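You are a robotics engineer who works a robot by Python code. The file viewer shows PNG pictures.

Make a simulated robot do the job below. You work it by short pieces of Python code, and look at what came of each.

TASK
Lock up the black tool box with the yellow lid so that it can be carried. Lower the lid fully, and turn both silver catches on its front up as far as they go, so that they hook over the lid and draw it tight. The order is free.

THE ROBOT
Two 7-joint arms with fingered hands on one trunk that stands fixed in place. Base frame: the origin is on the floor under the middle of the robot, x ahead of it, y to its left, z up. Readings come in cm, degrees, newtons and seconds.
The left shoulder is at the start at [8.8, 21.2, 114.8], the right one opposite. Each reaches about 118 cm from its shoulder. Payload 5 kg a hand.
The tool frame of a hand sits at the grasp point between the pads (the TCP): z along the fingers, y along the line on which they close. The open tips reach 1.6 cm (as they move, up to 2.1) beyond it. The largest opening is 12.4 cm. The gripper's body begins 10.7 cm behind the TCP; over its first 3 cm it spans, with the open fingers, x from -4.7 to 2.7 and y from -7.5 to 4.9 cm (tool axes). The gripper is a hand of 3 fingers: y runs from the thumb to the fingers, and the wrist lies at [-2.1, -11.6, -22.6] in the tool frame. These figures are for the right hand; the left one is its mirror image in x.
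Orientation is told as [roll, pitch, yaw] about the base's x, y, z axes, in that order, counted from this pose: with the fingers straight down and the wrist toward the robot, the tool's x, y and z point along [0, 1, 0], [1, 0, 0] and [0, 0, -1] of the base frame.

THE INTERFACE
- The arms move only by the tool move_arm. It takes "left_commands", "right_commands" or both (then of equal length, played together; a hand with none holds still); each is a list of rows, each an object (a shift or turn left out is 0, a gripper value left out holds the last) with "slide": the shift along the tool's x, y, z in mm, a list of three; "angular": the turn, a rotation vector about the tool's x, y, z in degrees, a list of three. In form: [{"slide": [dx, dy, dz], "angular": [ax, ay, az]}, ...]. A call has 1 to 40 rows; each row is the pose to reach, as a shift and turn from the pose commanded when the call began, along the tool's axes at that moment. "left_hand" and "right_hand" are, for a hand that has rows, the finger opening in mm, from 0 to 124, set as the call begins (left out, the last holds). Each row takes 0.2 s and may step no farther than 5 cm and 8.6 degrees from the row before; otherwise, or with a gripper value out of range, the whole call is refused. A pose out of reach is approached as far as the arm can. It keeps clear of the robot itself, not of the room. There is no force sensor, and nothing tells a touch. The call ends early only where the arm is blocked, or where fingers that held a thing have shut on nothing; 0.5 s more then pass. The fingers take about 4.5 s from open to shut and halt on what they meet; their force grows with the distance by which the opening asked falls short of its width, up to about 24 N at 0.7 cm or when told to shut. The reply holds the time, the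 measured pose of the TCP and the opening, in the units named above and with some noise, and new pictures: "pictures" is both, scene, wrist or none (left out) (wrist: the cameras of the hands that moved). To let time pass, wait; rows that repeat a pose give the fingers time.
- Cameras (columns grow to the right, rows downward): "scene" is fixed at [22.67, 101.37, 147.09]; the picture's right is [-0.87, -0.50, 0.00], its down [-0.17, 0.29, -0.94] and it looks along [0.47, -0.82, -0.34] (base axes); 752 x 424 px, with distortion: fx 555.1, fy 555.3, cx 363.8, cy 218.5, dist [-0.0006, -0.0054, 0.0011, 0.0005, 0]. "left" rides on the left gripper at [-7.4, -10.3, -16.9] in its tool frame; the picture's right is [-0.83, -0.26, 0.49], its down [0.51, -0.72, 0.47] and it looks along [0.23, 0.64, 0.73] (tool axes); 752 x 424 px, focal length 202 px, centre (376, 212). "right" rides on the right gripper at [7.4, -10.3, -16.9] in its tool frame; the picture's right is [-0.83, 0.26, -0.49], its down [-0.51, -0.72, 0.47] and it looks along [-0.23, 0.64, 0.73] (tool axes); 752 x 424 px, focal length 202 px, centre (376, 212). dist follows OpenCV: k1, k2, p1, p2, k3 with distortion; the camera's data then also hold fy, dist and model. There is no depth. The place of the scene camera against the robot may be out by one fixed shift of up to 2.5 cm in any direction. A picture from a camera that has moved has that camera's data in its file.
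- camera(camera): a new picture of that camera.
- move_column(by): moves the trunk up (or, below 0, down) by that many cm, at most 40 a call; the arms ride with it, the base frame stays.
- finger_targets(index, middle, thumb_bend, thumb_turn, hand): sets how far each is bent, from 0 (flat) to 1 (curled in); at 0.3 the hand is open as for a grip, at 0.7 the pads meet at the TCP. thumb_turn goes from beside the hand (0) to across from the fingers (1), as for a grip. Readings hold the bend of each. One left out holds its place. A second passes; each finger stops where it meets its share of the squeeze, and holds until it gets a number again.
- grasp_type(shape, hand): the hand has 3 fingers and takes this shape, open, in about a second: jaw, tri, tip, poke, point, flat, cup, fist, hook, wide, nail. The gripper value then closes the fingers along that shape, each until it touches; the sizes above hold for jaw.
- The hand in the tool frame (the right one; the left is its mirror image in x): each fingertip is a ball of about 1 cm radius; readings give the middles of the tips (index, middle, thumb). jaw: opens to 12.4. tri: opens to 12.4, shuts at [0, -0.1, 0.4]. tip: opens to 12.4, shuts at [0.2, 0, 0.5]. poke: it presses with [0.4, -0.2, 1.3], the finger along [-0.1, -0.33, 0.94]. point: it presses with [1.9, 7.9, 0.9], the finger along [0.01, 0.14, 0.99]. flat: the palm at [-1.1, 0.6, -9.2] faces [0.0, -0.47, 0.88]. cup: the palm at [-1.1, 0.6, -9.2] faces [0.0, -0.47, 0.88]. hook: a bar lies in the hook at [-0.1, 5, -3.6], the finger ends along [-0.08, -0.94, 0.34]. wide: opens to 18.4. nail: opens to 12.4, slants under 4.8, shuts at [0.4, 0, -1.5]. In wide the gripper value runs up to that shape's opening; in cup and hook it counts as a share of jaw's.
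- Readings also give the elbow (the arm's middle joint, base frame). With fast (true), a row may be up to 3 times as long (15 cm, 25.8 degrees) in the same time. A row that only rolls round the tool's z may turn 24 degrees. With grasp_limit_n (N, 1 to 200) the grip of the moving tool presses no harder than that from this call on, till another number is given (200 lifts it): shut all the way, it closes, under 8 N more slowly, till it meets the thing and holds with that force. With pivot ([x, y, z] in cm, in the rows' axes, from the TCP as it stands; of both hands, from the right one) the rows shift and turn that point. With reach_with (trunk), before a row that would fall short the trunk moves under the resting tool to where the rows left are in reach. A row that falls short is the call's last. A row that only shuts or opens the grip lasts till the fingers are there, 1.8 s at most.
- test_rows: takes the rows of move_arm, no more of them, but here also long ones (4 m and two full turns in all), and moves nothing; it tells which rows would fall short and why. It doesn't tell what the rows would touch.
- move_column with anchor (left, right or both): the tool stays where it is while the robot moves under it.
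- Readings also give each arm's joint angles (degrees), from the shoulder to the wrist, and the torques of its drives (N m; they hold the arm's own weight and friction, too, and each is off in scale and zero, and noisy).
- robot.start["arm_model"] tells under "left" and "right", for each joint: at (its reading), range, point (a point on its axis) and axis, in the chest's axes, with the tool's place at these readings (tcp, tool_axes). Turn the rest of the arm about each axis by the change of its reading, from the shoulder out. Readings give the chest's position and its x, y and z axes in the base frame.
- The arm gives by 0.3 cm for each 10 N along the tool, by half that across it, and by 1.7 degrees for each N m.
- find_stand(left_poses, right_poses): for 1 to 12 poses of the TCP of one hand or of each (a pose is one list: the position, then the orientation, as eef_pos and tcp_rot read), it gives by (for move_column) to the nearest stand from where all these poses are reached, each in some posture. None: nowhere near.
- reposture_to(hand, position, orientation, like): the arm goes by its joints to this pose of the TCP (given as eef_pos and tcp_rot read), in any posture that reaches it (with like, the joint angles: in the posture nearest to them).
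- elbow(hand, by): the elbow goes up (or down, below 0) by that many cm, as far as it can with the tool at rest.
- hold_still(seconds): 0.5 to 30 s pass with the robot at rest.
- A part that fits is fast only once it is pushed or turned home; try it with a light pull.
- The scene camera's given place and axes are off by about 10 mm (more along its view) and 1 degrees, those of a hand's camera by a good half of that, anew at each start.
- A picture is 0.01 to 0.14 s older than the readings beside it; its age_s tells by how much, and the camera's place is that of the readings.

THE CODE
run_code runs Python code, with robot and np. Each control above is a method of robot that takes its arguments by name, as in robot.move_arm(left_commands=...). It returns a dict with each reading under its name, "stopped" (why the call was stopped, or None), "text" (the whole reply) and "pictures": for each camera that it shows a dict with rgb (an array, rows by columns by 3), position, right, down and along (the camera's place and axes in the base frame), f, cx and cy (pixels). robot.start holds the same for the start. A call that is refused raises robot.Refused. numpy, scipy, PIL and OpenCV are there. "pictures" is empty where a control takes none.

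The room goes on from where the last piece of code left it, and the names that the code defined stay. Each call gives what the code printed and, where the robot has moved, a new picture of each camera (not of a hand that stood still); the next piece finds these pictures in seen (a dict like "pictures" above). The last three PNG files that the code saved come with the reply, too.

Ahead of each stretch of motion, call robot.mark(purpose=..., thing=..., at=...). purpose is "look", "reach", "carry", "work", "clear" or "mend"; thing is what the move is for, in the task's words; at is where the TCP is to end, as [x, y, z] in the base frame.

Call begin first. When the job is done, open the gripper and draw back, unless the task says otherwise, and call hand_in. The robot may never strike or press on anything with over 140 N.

Request:
begin()

```text
The code runs in /workdir/runs/start0.
time_s: 0.0
left_eef_pos: [45.37, 66.72, 138.41]
left_tcp_rot: [0.0, 0.0, 0.0]
left_width: 12.38
left_shape: jaw
left_bend: [0.3, 0.3, 0.3, 0.97]
left_fingertips: [[-0.91, 7.12, 0.35], [1.52, 7.12, 0.53], [-0.04, -7.19, 0.15]]
left_joint angles: [70.0, 112.7, 2.2, 88.8, 112.7, -92.4, -0.3]
left_joint torques: [6.48, 31.26, 15.35, -3.59, 0.09, 1.23, 0.26]
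left_elbow: [0.42, 65.19, 131.76]
right_eef_pos: [50.66, 4.89, 141.24]
right_tcp_rot: [0.0, 0.1, 0.0]
right_width: 12.36
right_shape: jaw
right_bend: [0.3, 0.3, 0.3, 0.97]
right_fingertips: [[0.9, 7.07, 0.43], [-1.52, 7.15, 0.53], [-0.03, -7.16, 0.22]]
right_joint angles: [160.2, 22.2, -64.0, 104.1, -83.1, 115.2, -96.5]
right_joint torques: [31.09, 1.06, 11.3, -9.1, -1.17, -0.28, -0.07]
right_elbow: [44.07, -36.19, 143.53]
trunk travel left (down, up): [-34.0, 22.3]
chest position: [7.18, -0.01, 115.9]
chest axes: [[0.8382, -0.0002, -0.5454], [0.0002, 1.0, 0.0], [0.5454, -0.0001, 0.8382]]
at 0 s; pictures: scene, right, left
```

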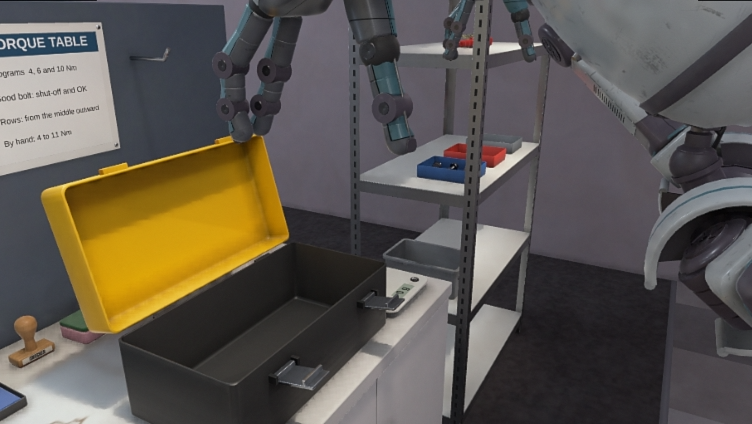

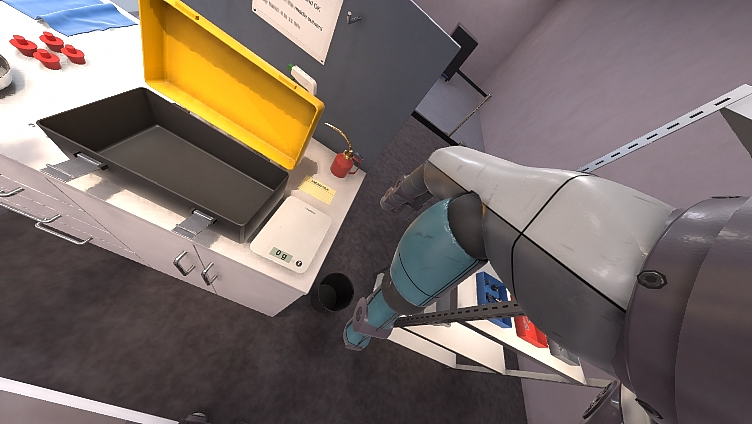

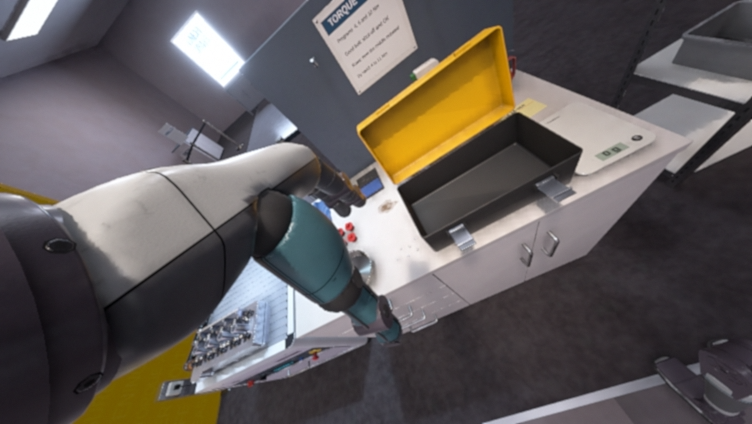

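```python
from PIL import Image
import cv2, json
S=robot.start
print(S.keys())
P0=S['pictures']
for k,p in P0.items():
    print(k,{a:b for a,b in p.items() if a!='rgb'})
    Image.fromarray(p['rgb']).resize((1504,848),Image.LANCZOS).save(f's_{k}.png')
print(json.dumps(S['arm_model'],default=str))
```

```text
dict_keys(['stopped', 'text', 'time_s', 'left_eef_pos', 'left_tcp_rot', 'left_width', 'left_shape', 'left_bend', 'left_fingertips', 'left_joint angles', 'left_joint torques', 'left_elbow', 'right_eef_pos', 'right_tcp_rot', 'right_width', 'right_shape', 'right_bend', 'right_fingertips', 'right_joint angles', 'right_joint torques', 'right_elbow', 'trunk travel left (down, up)', 'chest position', 'chest axes', 'pictures', 'arm_model'])
scene {'position': array([ 22.67, 101.37, 147.09]), 'right': array([-0.8683, -0.4961,  0.    ]), 'down': array([-0.1675,  0.2932, -0.9412]), 'along': array([ 0.4669, -0.8173, -0.3377]), 'f': 555.1, 'cx': 363.8, 'cy': 218.5, 'fy': 555.3, 'dist': array([-0.0006, -0.0054,  0.0011,  0.0005,  0.    ]), 'model': 'radial', 'age_s': 0.112}
right {'position': array([ 40.24,  12.32, 157.99]), 'right': array([ 0.2612, -0.8298,  0.4931]), 'down': array([-0.7206, -0.5076, -0.4725]), 'along': array([ 0.6423, -0.2319, -0.7305]), 'f': 202.4, 'cx': 376.0, 'cy': 212.0, 'age_s': 0.106}
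left {'position': array([ 35.02,  59.16, 155.15]), 'right': array([-0.2629, -0.8297, -0.4923]), 'down': array([-0.7215,  0.5079, -0.4707]), 'along': array([ 0.6406,  0.2315, -0.7322]), 'f': 202.4, 'cx': 376.0, 'cy': 212.0, 'age_s': 0.117}
{"left": {"at": [70.02, 112.72, 2.16, 88.76, 112.68, -92.43, -0.33], "range": [[-66.0, 170.0], [-23.0, 147.0], [-147.0, 147.0], [2.0, 144.0], [-164.0, 164.0], [-115.0, 115.0], [-172.0, 172.0]], "point": [[2.0, 12.79, 0.0], [2.0, 21.17, 0.0], [-3.21, 34.41, 1.89], [-14.26, 65.25, 9.73], [-11.33, 68.64, 23.6], [-2.3, 68.8, 52.24], [2.87, 68.8, 50.37]], "axis": [[0.0, -1.0, 0.0], [0.3418, 0.0, 0.9398], [0.3629, -0.9224, -0.132], [0.8792, 0.3859, -0.2795], [-0.3009, -0.0054, -0.9537], [0.002, -1.0, 0.005], [-0.94, -0.0002, 0.3411]], "slides": [false, false, false, false, false, false, false], "tcp": [19.71, 66.67, 39.66], "tool_axes": [[0.0, 1.0, 0.0004], [0.8381, -0.0002, 0.5455], [0.5455, 0.0004, -0.8381]]}, "right": {"at": [160.19, 22.23, -64.01, 104.14, -83.09, 115.16, -96.52], "range": [[-66.0, 170.0], [-23.0, 147.0], [-147.0, 147.0], [2.0, 144.0], [-164.0, 164.0], [-115.0, 115.0], [-172.0, 172.0]], "point": [[2.0, -12.8, 0.0], [2.0, -21.17, 0.0], [6.5, -26.6, 12.5], [15.94, -36.28, 43.34], [11.62, -24.16, 50.2], [0.67, 2.84, 57.46], [5.84, 2.84, 55.58]], "axis": [[0.0, -1.0, 0.0], [0.9408, 0.0, -0.339], [0.3138, -0.3783, 0.8709], [-0.9018, -0.4057, 0.1487], [-0.3647, 0.8992, 0.2416], [-0.3385, 0.1137, -0.9341], [0.9402, 0.0, -0.3407]], "slides": [false, false, false, false, false, false, false], "tcp": [22.68, 4.97, 44.88], "tool_axes": [[0.0, 1.0, 0.0001], [0.8379, -0.0001, 0.5458], [0.5458, 0.0, -0.8379]]}}
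at 0 s; pictures: s_scene.png, s_right.png, s_left.png
```

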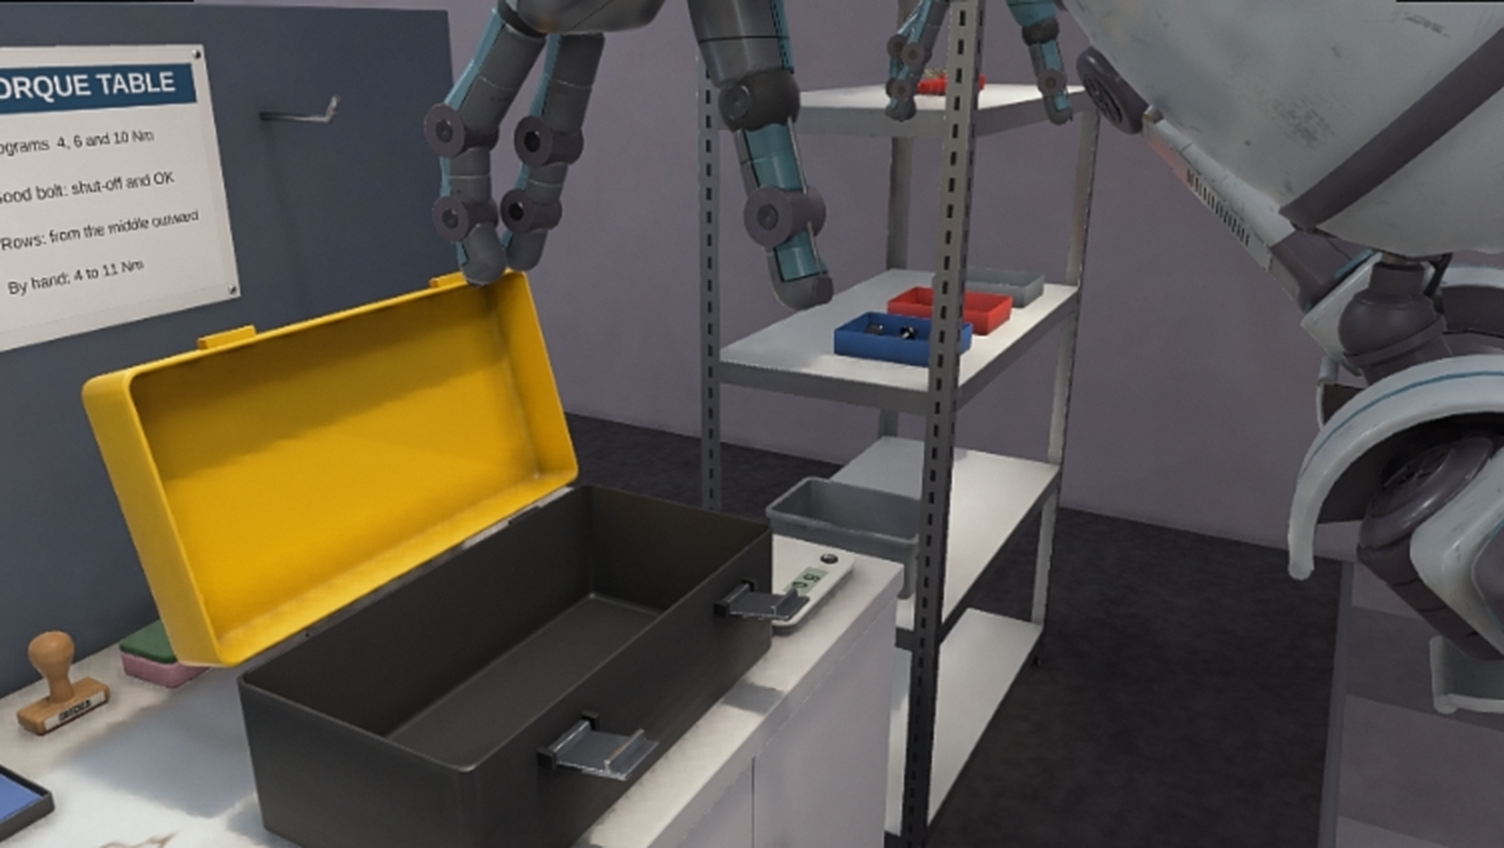

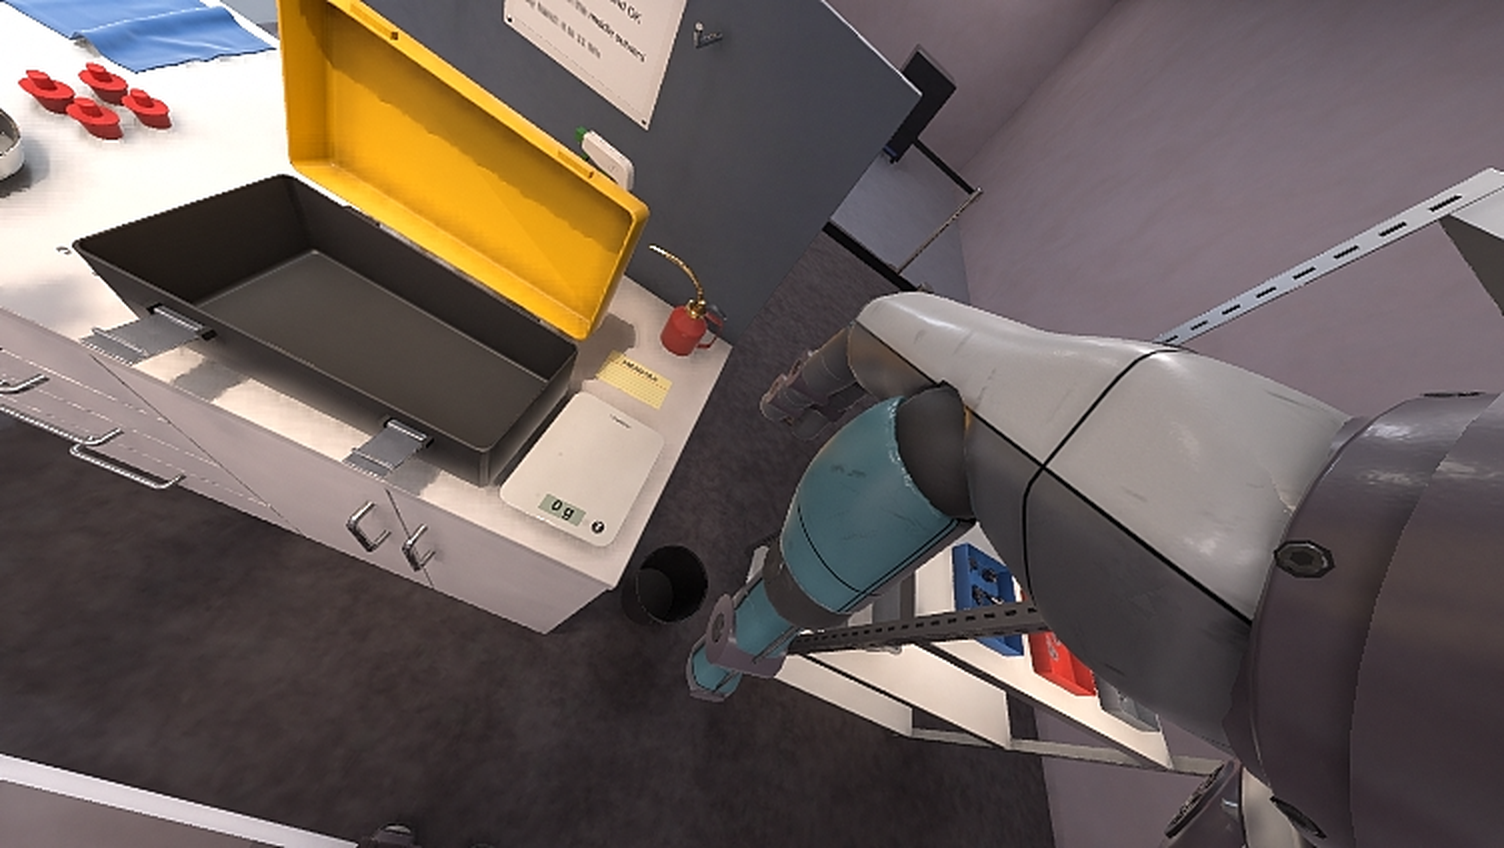

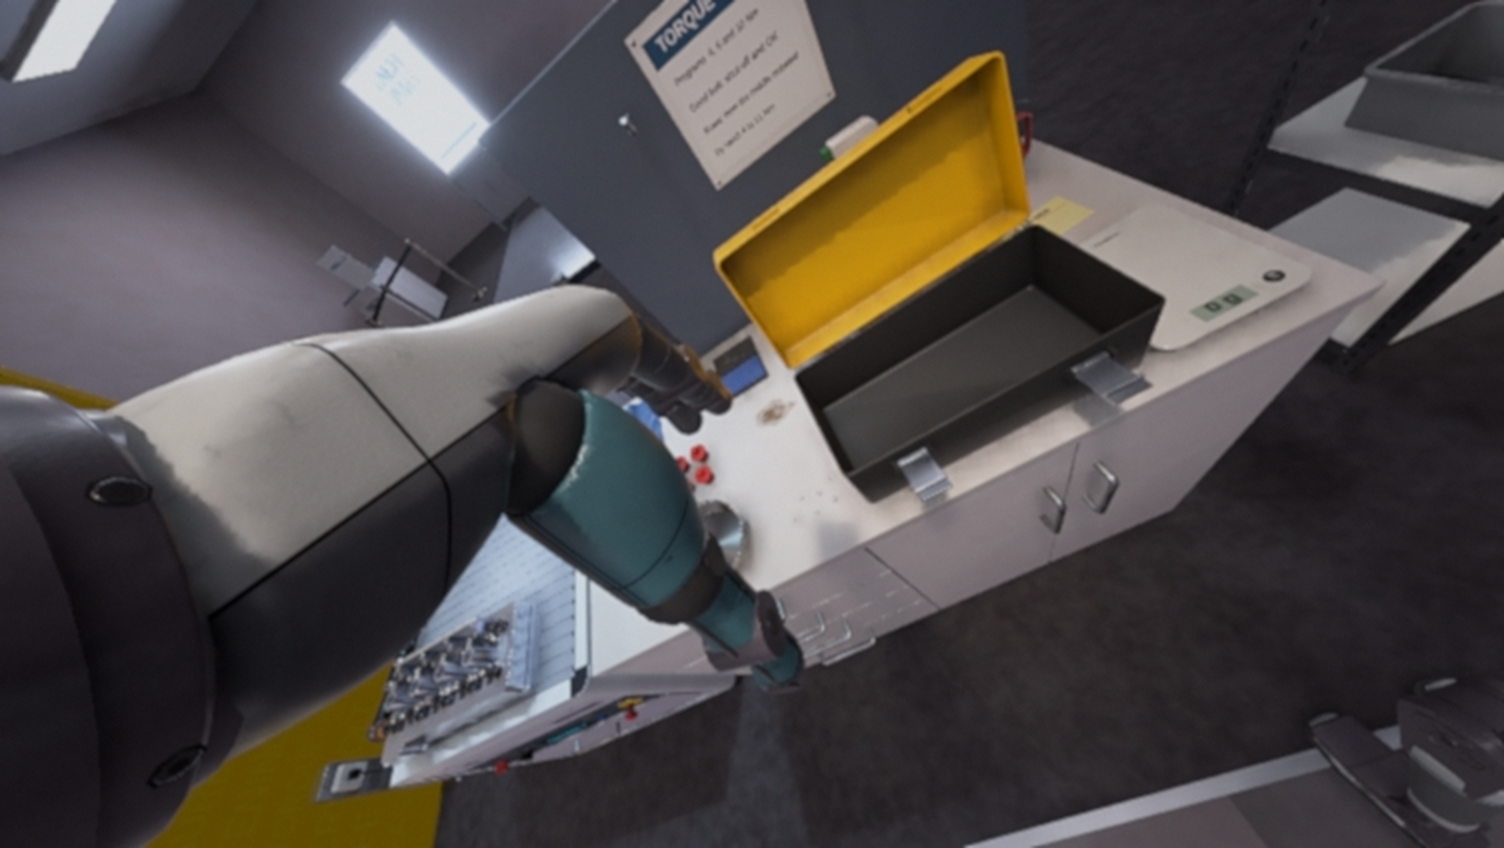

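```python
def grab(cam,n=5):
    ps=[robot.camera(camera=cam)['pictures'][cam] for _ in range(n)]
    p=dict(ps[-1]); p['rgb']=np.mean([q['rgb'].astype(float) for q in ps],0).astype(np.uint8)
    for k in ['position','right','down','along']: p[k]=np.mean([q[k] for q in ps],0)
    return p
def crop(p,box,s,name,gam=1.0,grid=True):
    x0,y0,x1,y1=box
    im=p['rgb'][y0:y1,x0:x1].astype(float)/255
    im=(im**gam*255).astype(np.uint8)
    im=cv2.resize(im,None,fx=s,fy=s,interpolation=cv2.INTER_CUBIC)
    if grid:
        st=10 if (x1-x0)<200 else 20
        for x in range((x0//st+1)*st,x1,st):
            X=int((x-x0+0.5)*s); cv2.line(im,(X,0),(X,8),(0,255,0),1); cv2.putText(im,str(x),(X-12,20),0,0.4,(0,255,0),1)
        for y in range((y0//st+1)*st,y1,st):
            Y=int((y-y0+0.5)*s); cv2.line(im,(0,Y),(8,Y),(0,255,0),1); cv2.putText(im,str(y),(10,Y+4),0,0.4,(0,255,0),1)
    Image.fromarray(im).save(name); return im
A={c:grab(c) for c in ['scene','left','right']}
crop(A['scene'],(250,270,430,410),8,'a.png',0.7)
crop(A['right'],(20,100,270,260),6,'b.png',0.8)
crop(A['left'],(420,130,600,270),8,'c.png',0.8)
```

```text
at 0 s; pictures: a.png, b.png, c.png
```

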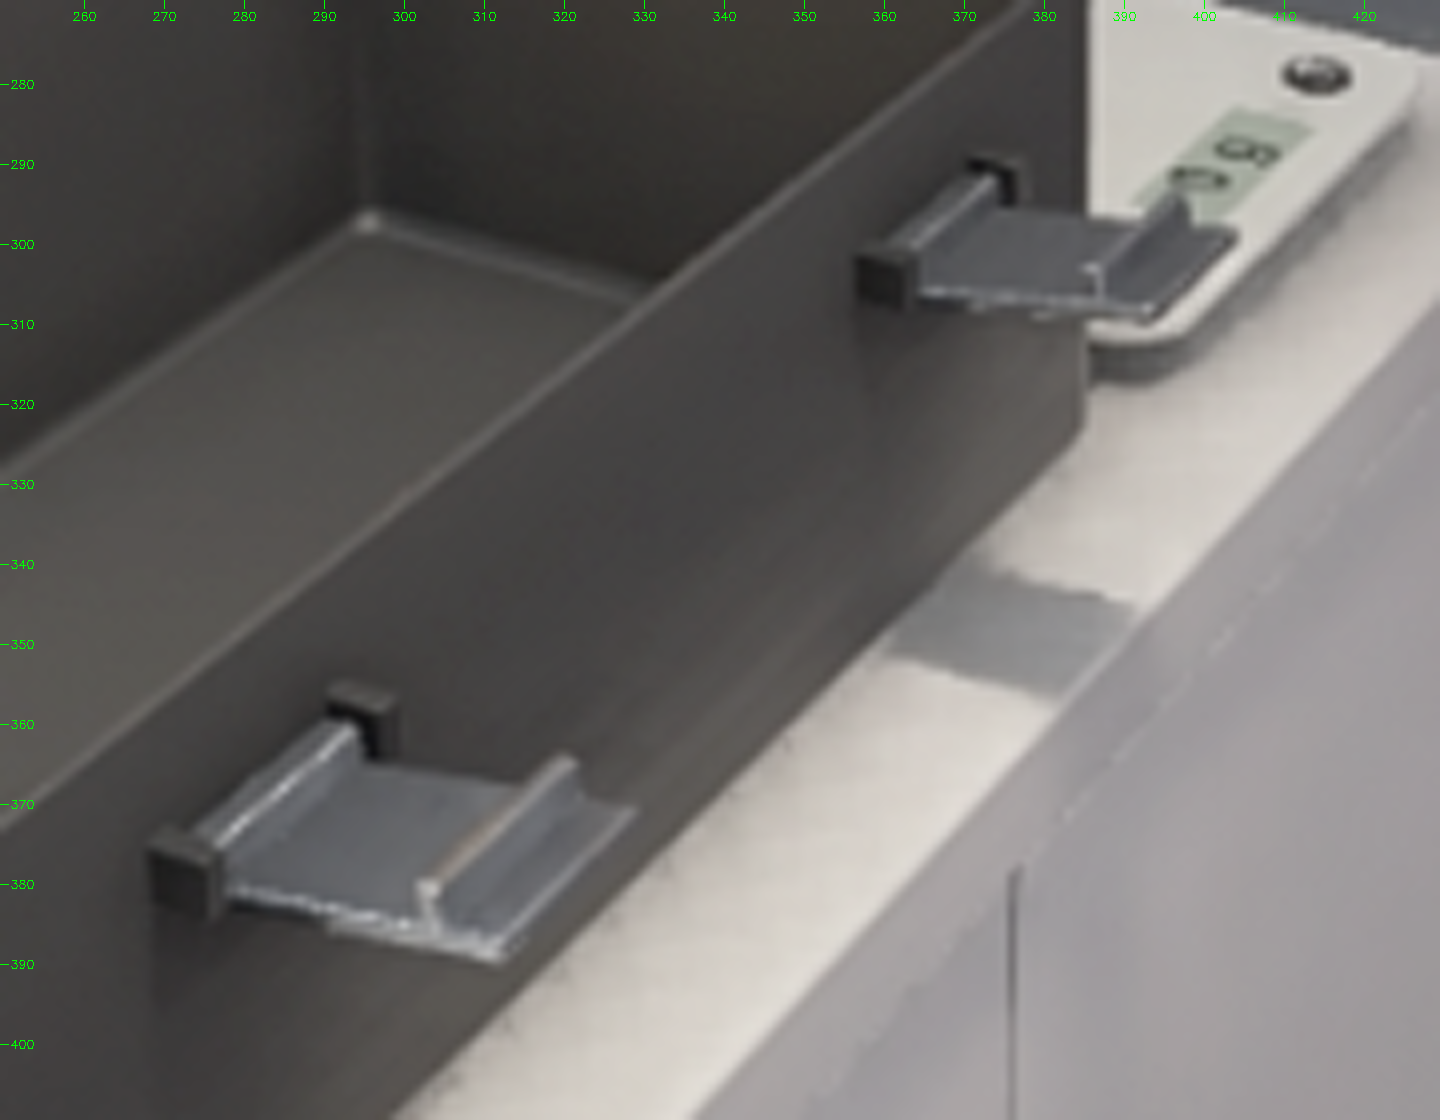

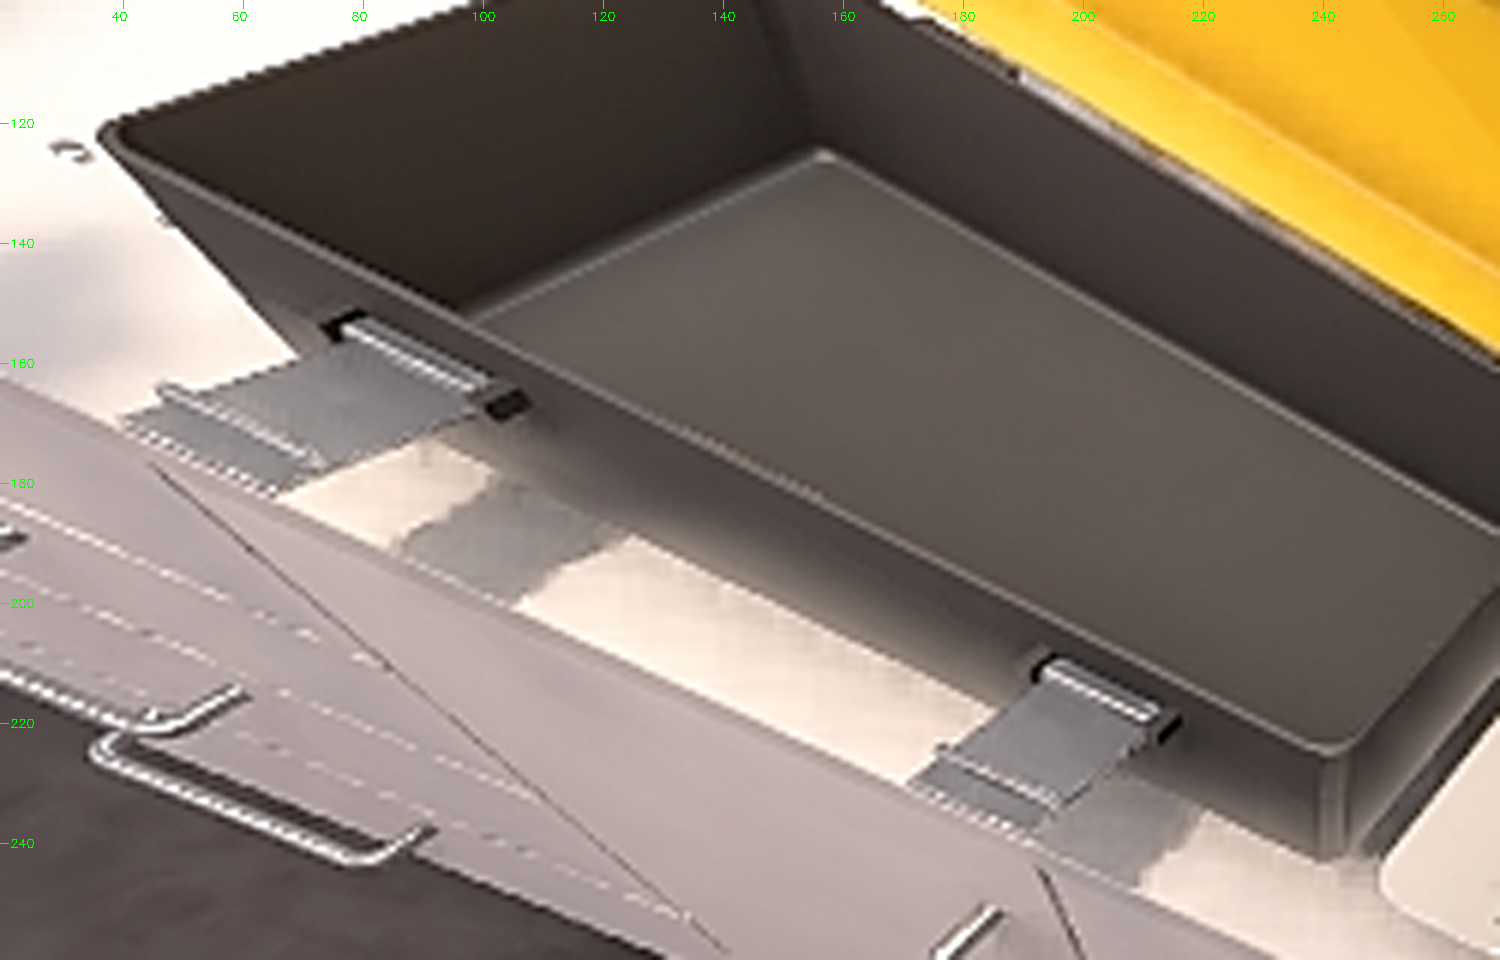

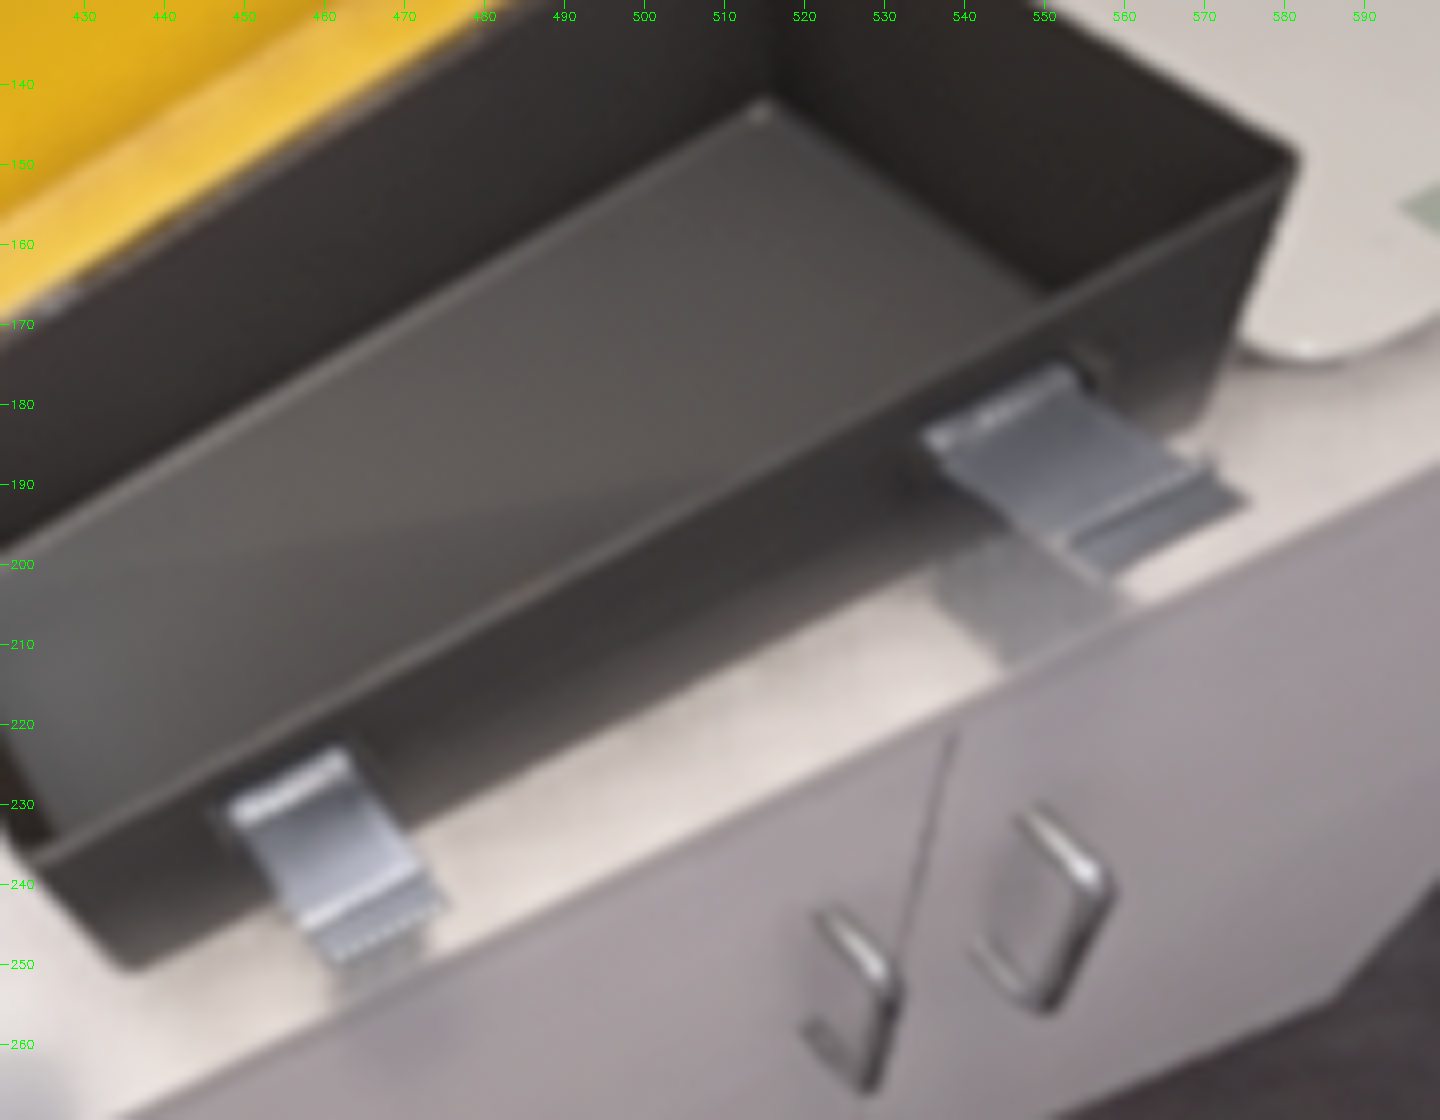

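```python
crop(A['scene'],(20,115,310,395),5,'a.png',0.8)
crop(A['right'],(125,0,345,200),7,'b.png',1)
crop(A['left'],(345,15,545,200),7,'c.png',0.9)
```

```text
at 0 s; pictures: a.png, b.png, c.png
```

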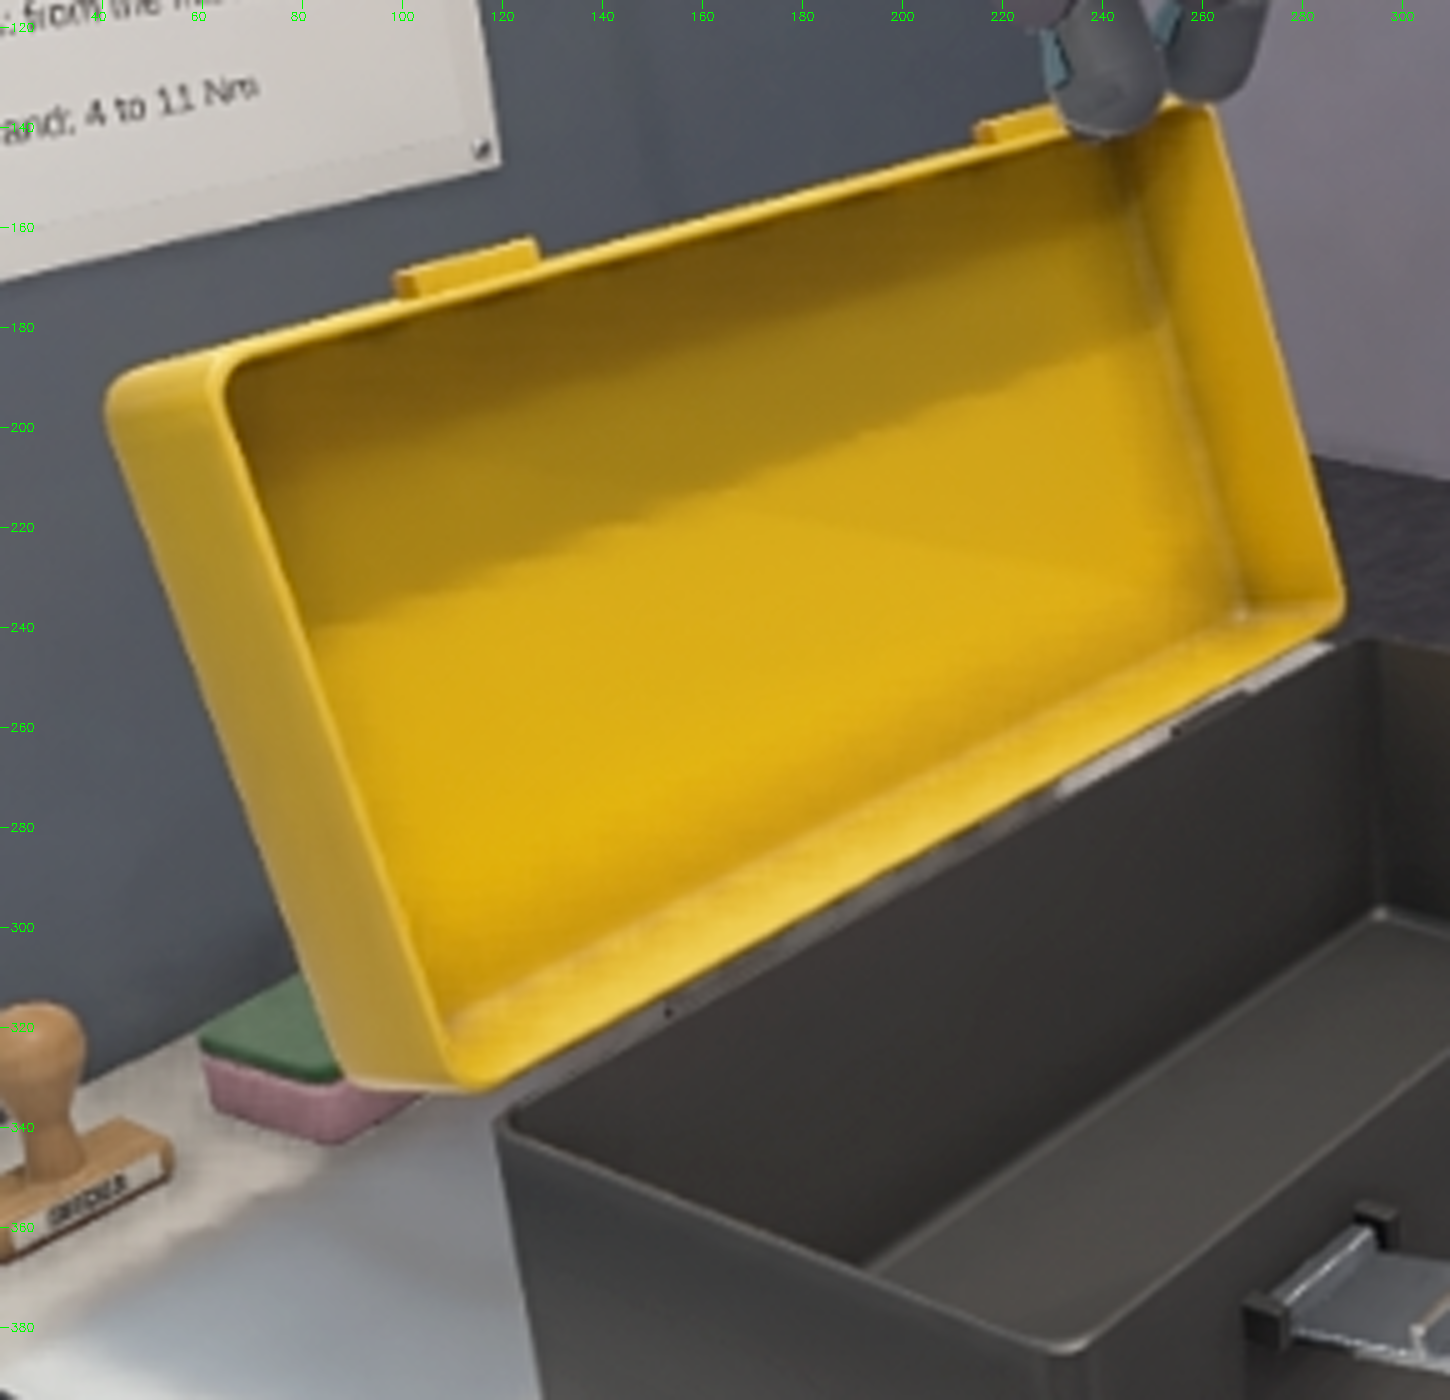

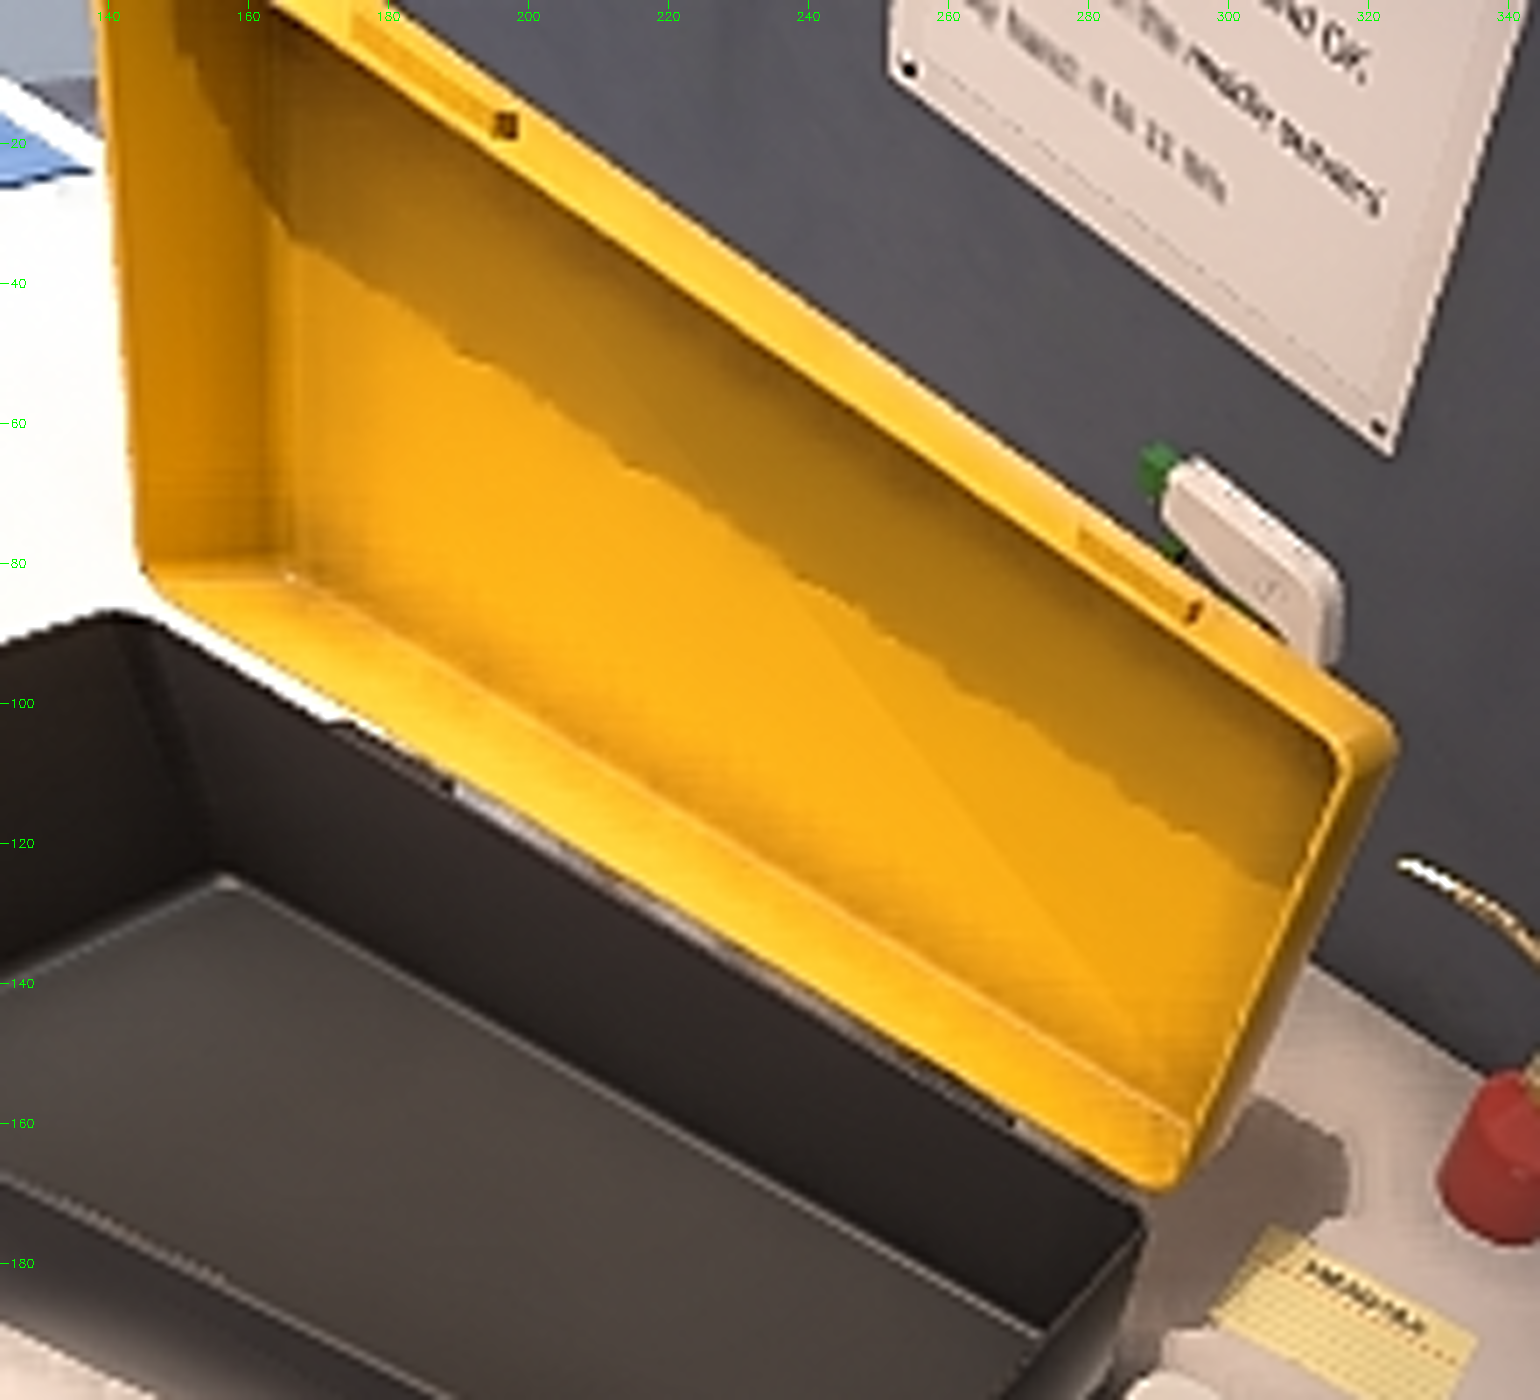

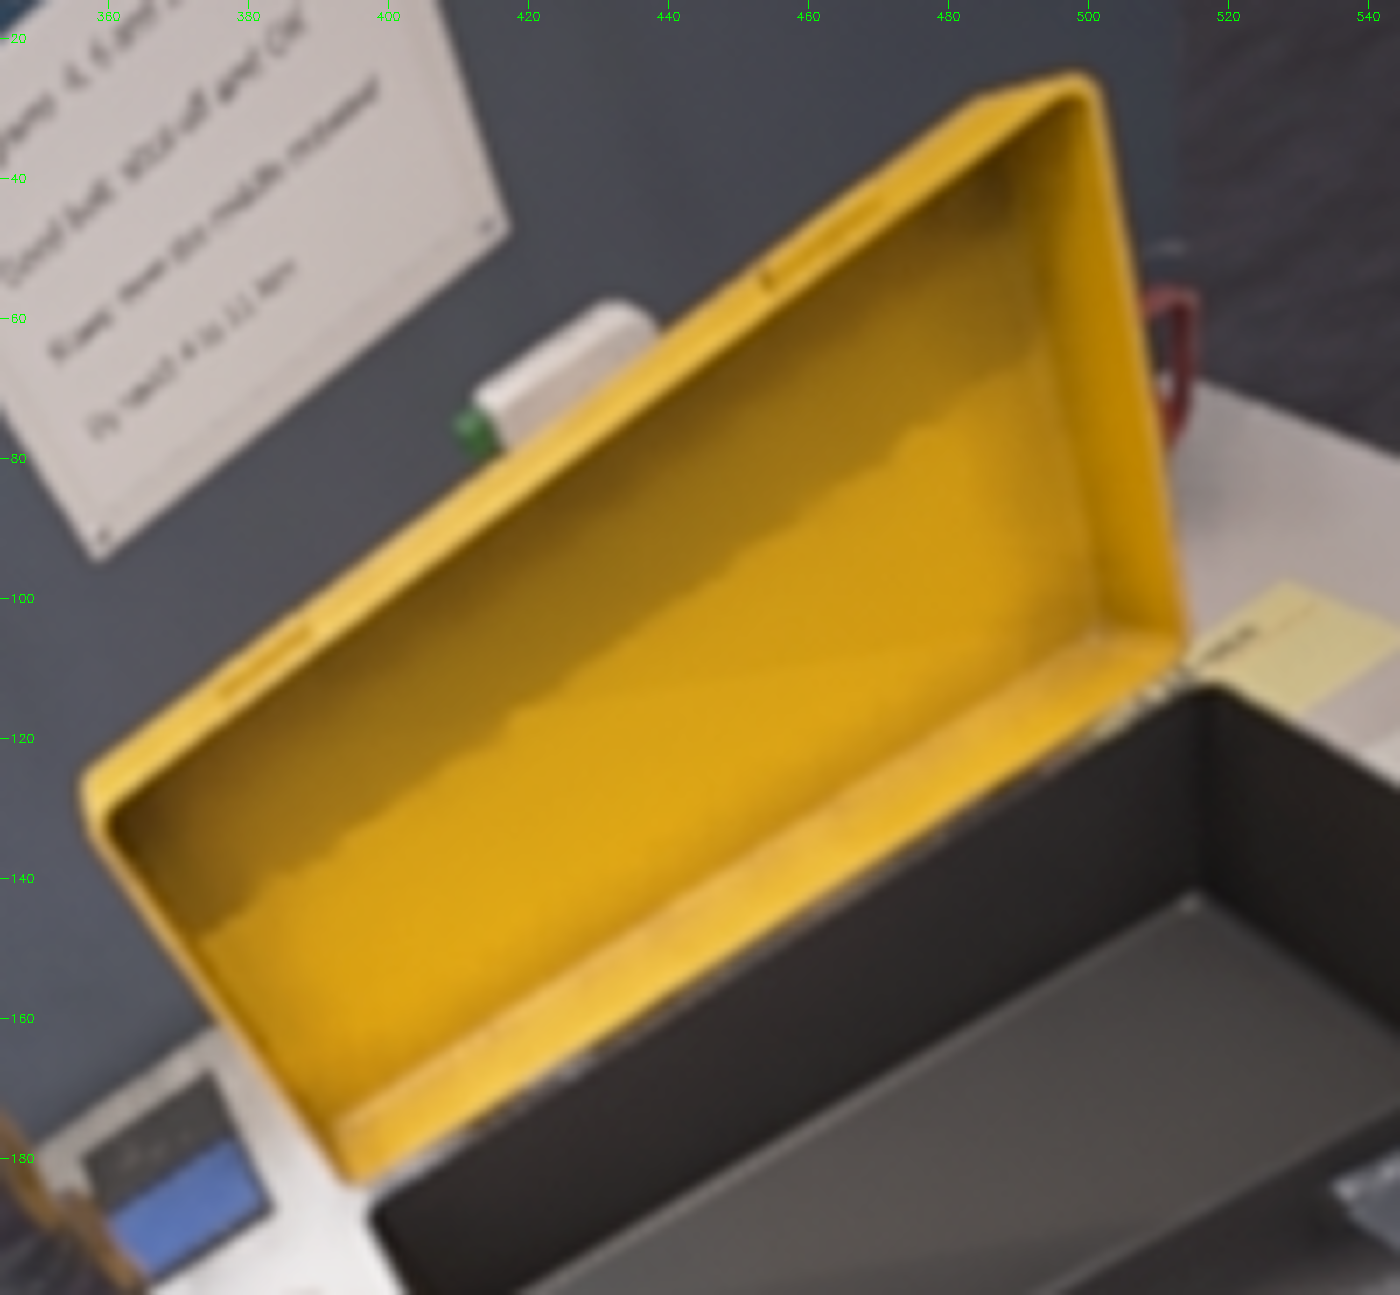

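```python
from scipy.spatial.transform import Rotation as Rot
from scipy.optimize import least_squares
np.set_printoptions(precision=2,suppress=True,linewidth=160)
def cp(o,s): return lambda X,Y:(o[0]+X/s-0.5,o[1]+Y/s-0.5)
s1=cp((250,270),8); r1=cp((20,100),6); l1=cp((420,130),8)
s2=cp((20,115),5); r2=cp((125,0),7); l2=cp((345,15),7); f2=cp((0,0),2)
obs={
'LtipL':dict(scene=s1(503,960),right=r1(120,422),left=l1(338,962)),
'LtipR':dict(scene=s1(636,810),right=r1(275,495),left=l1(447,905)),
'LhkL':dict(scene=s1(428,886),right=r1(162,388),left=l1(305,920)),
'LhkR':dict(scene=s1(570,762),right=r1(322,462),left=l1(420,868)),
'LpinL':dict(scene=s1(210,852),right=r1(345,325),left=l1(235,812)),
'LpinR':dict(scene=s1(350,732),right=r1(485,388),left=l1(345,757)),
'RtipL':dict(scene=s1(1152,315),right=r1(908,785),left=l1(1110,583)),
'RtipR':dict(scene=s1(1238,233),right=r1(1030,838),left=l1(1250,502)),
'RhkL':dict(scene=s1(1092,268),right=r1(940,748),left=l1(1065,535)),
'RhkR':dict(scene=s1(1180,198),right=r1(1060,805),left=l1(1212,460)),
'RpinL':dict(scene=s1(903,258),right=r1(1047,665),left=l1(928,440)),
'RpinR':dict(scene=s1(992,183),right=r1(1155,715),left=l1(1070,372)),
'postBR':dict(scene=s2(499,165),right=r2(1391,456),left=l2(510,232)),
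'postBL':dict(right=r2(890,75),left=l2(97,562)),
'rimFL':dict(scene=s2(1062,1350),right=r1(103,135),left=l1(38,860)),
'rimFR':dict(scene=f2(770,524),right=r1(1335,752),left=l1(1298,155)),
'rimBL':dict(scene=s2(500,1122),right=r2(122,612),left=l2(372,1213)),
'rimBR':dict(scene=s2(1370,640),right=r2(1142,1218),left=l2(1212,685)),
'lidTR':dict(scene=s2(1208,105),right=r2(1345,757),left=l2(1085,82)),
'lidTL':dict(scene=s2(222,362),left=l2(100,825)),
'lidBL':dict(scene=s2(470,1088),right=r2(146,578),left=l2(355,1183)),
'lidBR':dict(scene=s2(1342,610),right=r2(1162,1188),left=l2(1185,652)),
'scalebtn':dict(scene=s1(1317,75),right=f2(598,526),left=f2(1274,275)),
'botFR':dict(scene=s1(1083,435),right=r1(1332,860),left=l1(1203,422)),
'tabFR':dict(scene=f2(903,566),right=f2(614,586),left=f2(1383,283)),
'keepLr':dict(scene=s2(532,240),right=r2(505,118),left=l2(310,625)),
'keepRl':dict(scene=s2(985,123),right=r2(1080,527),left=l2(762,270)),
'spray':dict(right=r2(1158,465),left=l2(472,428)),
'hookwall':dict(scene=f2(336,98),right=f2(700,25)),
}
def proj(p,X):
    d=np.asarray(X,float)-p['position']
    x=d@p['right']/(d@p['along']); y=d@p['down']/(d@p['along'])
    if 'dist' in p:
        k1,k2,p1,p2,k3=p['dist']; r2_=x*x+y*y; q=1+k1*r2_+k2*r2_**2
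        x,y=x*q+2*p1*x*y+p2*(r2_+2*x*x), y*q+p1*(r2_+2*y*y)+2*p2*x*y
    return np.stack([p['cx']+p['f']*x,p['cy']+p.get('fy',p['f'])*y],-1)
def ray(p,uv):
    d=p['along']+p['right']*(uv[0]-p['cx'])/p['f']+p['down']*(uv[1]-p['cy'])/p['f']; return d/np.linalg.norm(d)
def tri(l):
    M=np.zeros((3,3));b=np.zeros(3)
    for p,uv in l:
        d=ray(p,uv);Q=np.eye(3)-np.outer(d,d);M+=Q;b+=Q@p['position']
    return np.linalg.solve(M,b)
def adj(p,v):
    q=dict(p);R=Rot.from_rotvec(np.radians(v[3:])).as_matrix()
    q['position']=p['position']+v[:3]
    for k in ['right','down','along']: q[k]=R@p[k]
    return q
R0=np.array([[0,1,0],[1,0,0],[0,0,-1.]]).T
def Rof(rpy): return Rot.from_euler('xyz',rpy,degrees=True).as_matrix()@R0
def rpyof(R): return Rot.from_matrix(R@R0.T).as_euler('xyz',degrees=True)
def tips(r,h): return np.array(r[h+'_eef_pos'])+np.array(r[h+'_fingertips'])@Rof(r[h+'_tcp_rot']).T
for h in ['left','right']: print(h,tips(S,h),proj(A['scene'],tips(S,h))*2+1, proj(A[h],tips(S,h))*2+1)
names=list(obs); cams=['scene','right','left']
X0=np.array([tri([(A[c],uv) for c,uv in obs[n].items()]) for n in names])
def res(v):
    C={c:adj(A[c],v[6*i:6*i+6]) for i,c in enumerate(cams)};X=v[18:].reshape(-1,3);r=[]
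    for n,x in zip(names,X):
        for c,uv in obs[n].items(): r+=list((proj(C[c],x)-uv)/0.7)
    r+=list(v[:18]/np.array([1.5]*3+[.7]*3+([.35]*3+[.35]*3)*2))
    return np.array(r)
sol=least_squares(res,np.r_[np.zeros(18),X0.ravel()],loss='soft_l1')
print(sol.x[:18].reshape(3,6),np.sqrt(np.mean(sol.fun**2)))
for n,x,x0 in zip(names,sol.x[18:].reshape(-1,3),X0): print(n,x,x0)
crop(A['scene'],(200,0,560,170),4,'a.png',0.8)
```

```text
left [[ 52.49  65.81 138.06]
 [ 52.49  68.24 137.88]
 [ 38.18  66.68 138.26]] [[529.75 271.17]
 [490.75 286.09]
 [836.3  309.7 ]] [[725.79 406.03]
 [696.44 427.12]
 [784.24 663.12]]
right [[ 57.73   5.79 140.8 ]
 [ 57.81   3.37 140.7 ]
 [ 43.5    4.86 141.03]] [[ 923.62  116.76]
 [ 932.29  116.36]
 [1093.36  118.85]] [[777.14 406.37]
 [807.33 425.83]
 [720.04 660.98]]
[[-2.34  3.04 -0.43 -0.06 -0.55 -0.54]
 [ 0.21  0.13  0.06 -0.12 -0.2  -0.07]
 [-0.12 -0.24 -0.04  0.22  0.43 -0.02]] 0.5533299997618744
LtipL [ 53.72  58.15 104.8 ] [ 53.76  57.66 106.36]
LtipR [ 53.8   54.24 104.96] [ 53.83  53.98 106.4 ]
LhkL [ 55.05  58.09 105.57] [ 55.02  57.69 107.05]
LhkR [ 55.1   54.16 105.37] [ 55.07  53.98 106.77]
LpinL [ 59.33  58.15 104.82] [ 59.27  57.75 106.32]
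LpinR [ 59.45  54.3  104.72] [ 59.4   54.04 106.15]
RtipL [ 53.66  35.79 104.99] [ 53.9   35.85 106.17]
RtipR [ 53.79  31.91 104.92] [ 54.08  32.02 106.06]
RhkL [ 55.04  35.79 105.63] [ 55.26  35.86 106.76]
RhkR [ 55.1   31.87 105.35] [ 55.36  31.98 106.46]
RpinL [ 59.43  35.88 104.86] [ 59.61  35.94 106.01]
RpinR [ 59.46  31.96 104.75] [ 59.67  32.1  105.86]
postBR [112.92  35.61 124.41] [112.67  35.7  124.66]
postBL [113.23  59.71 124.21] [113.01  59.79 124.5 ]
rimFL [ 60.48  64.55 107.2 ] [ 60.17  63.87 108.67]
rimFR [ 60.5   25.65 107.58] [ 60.76  25.82 108.46]
rimBL [ 80.04  64.49 107.49] [ 79.31  63.99 108.76]
rimBR [ 79.94  25.68 107.48] [ 79.99  25.87 108.19]
lidTR [ 86.14  25.6  127.45] [ 86.5   25.75 127.61]
lidTL [ 85.74  64.56 127.64] [ 84.44  64.47 128.65]
lidBL [ 81.13  64.48 108.27] [ 80.47  63.98 109.57]
lidBR [ 81.21  25.72 108.45] [ 81.28  25.89 109.1 ]
scalebtn [61.86  9.85 97.34] [62.14 10.29 98.52]
botFR [60.46 25.68 95.34] [60.63 25.91 96.71]
tabFR [56.11  3.75 95.12] [56.47  4.28 96.48]
keepLr [ 87.12  54.1  128.29] [ 86.66  54.09 128.71]
keepRl [ 87.12  35.96 128.42] [ 87.19  36.13 128.65]
spray [105.09  42.15 121.59] [104.99  42.29 121.85]
hookwall [102.64  30.16 142.69] [102.89  30.27 142.35]
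at 0 s; pictures: a.png
```

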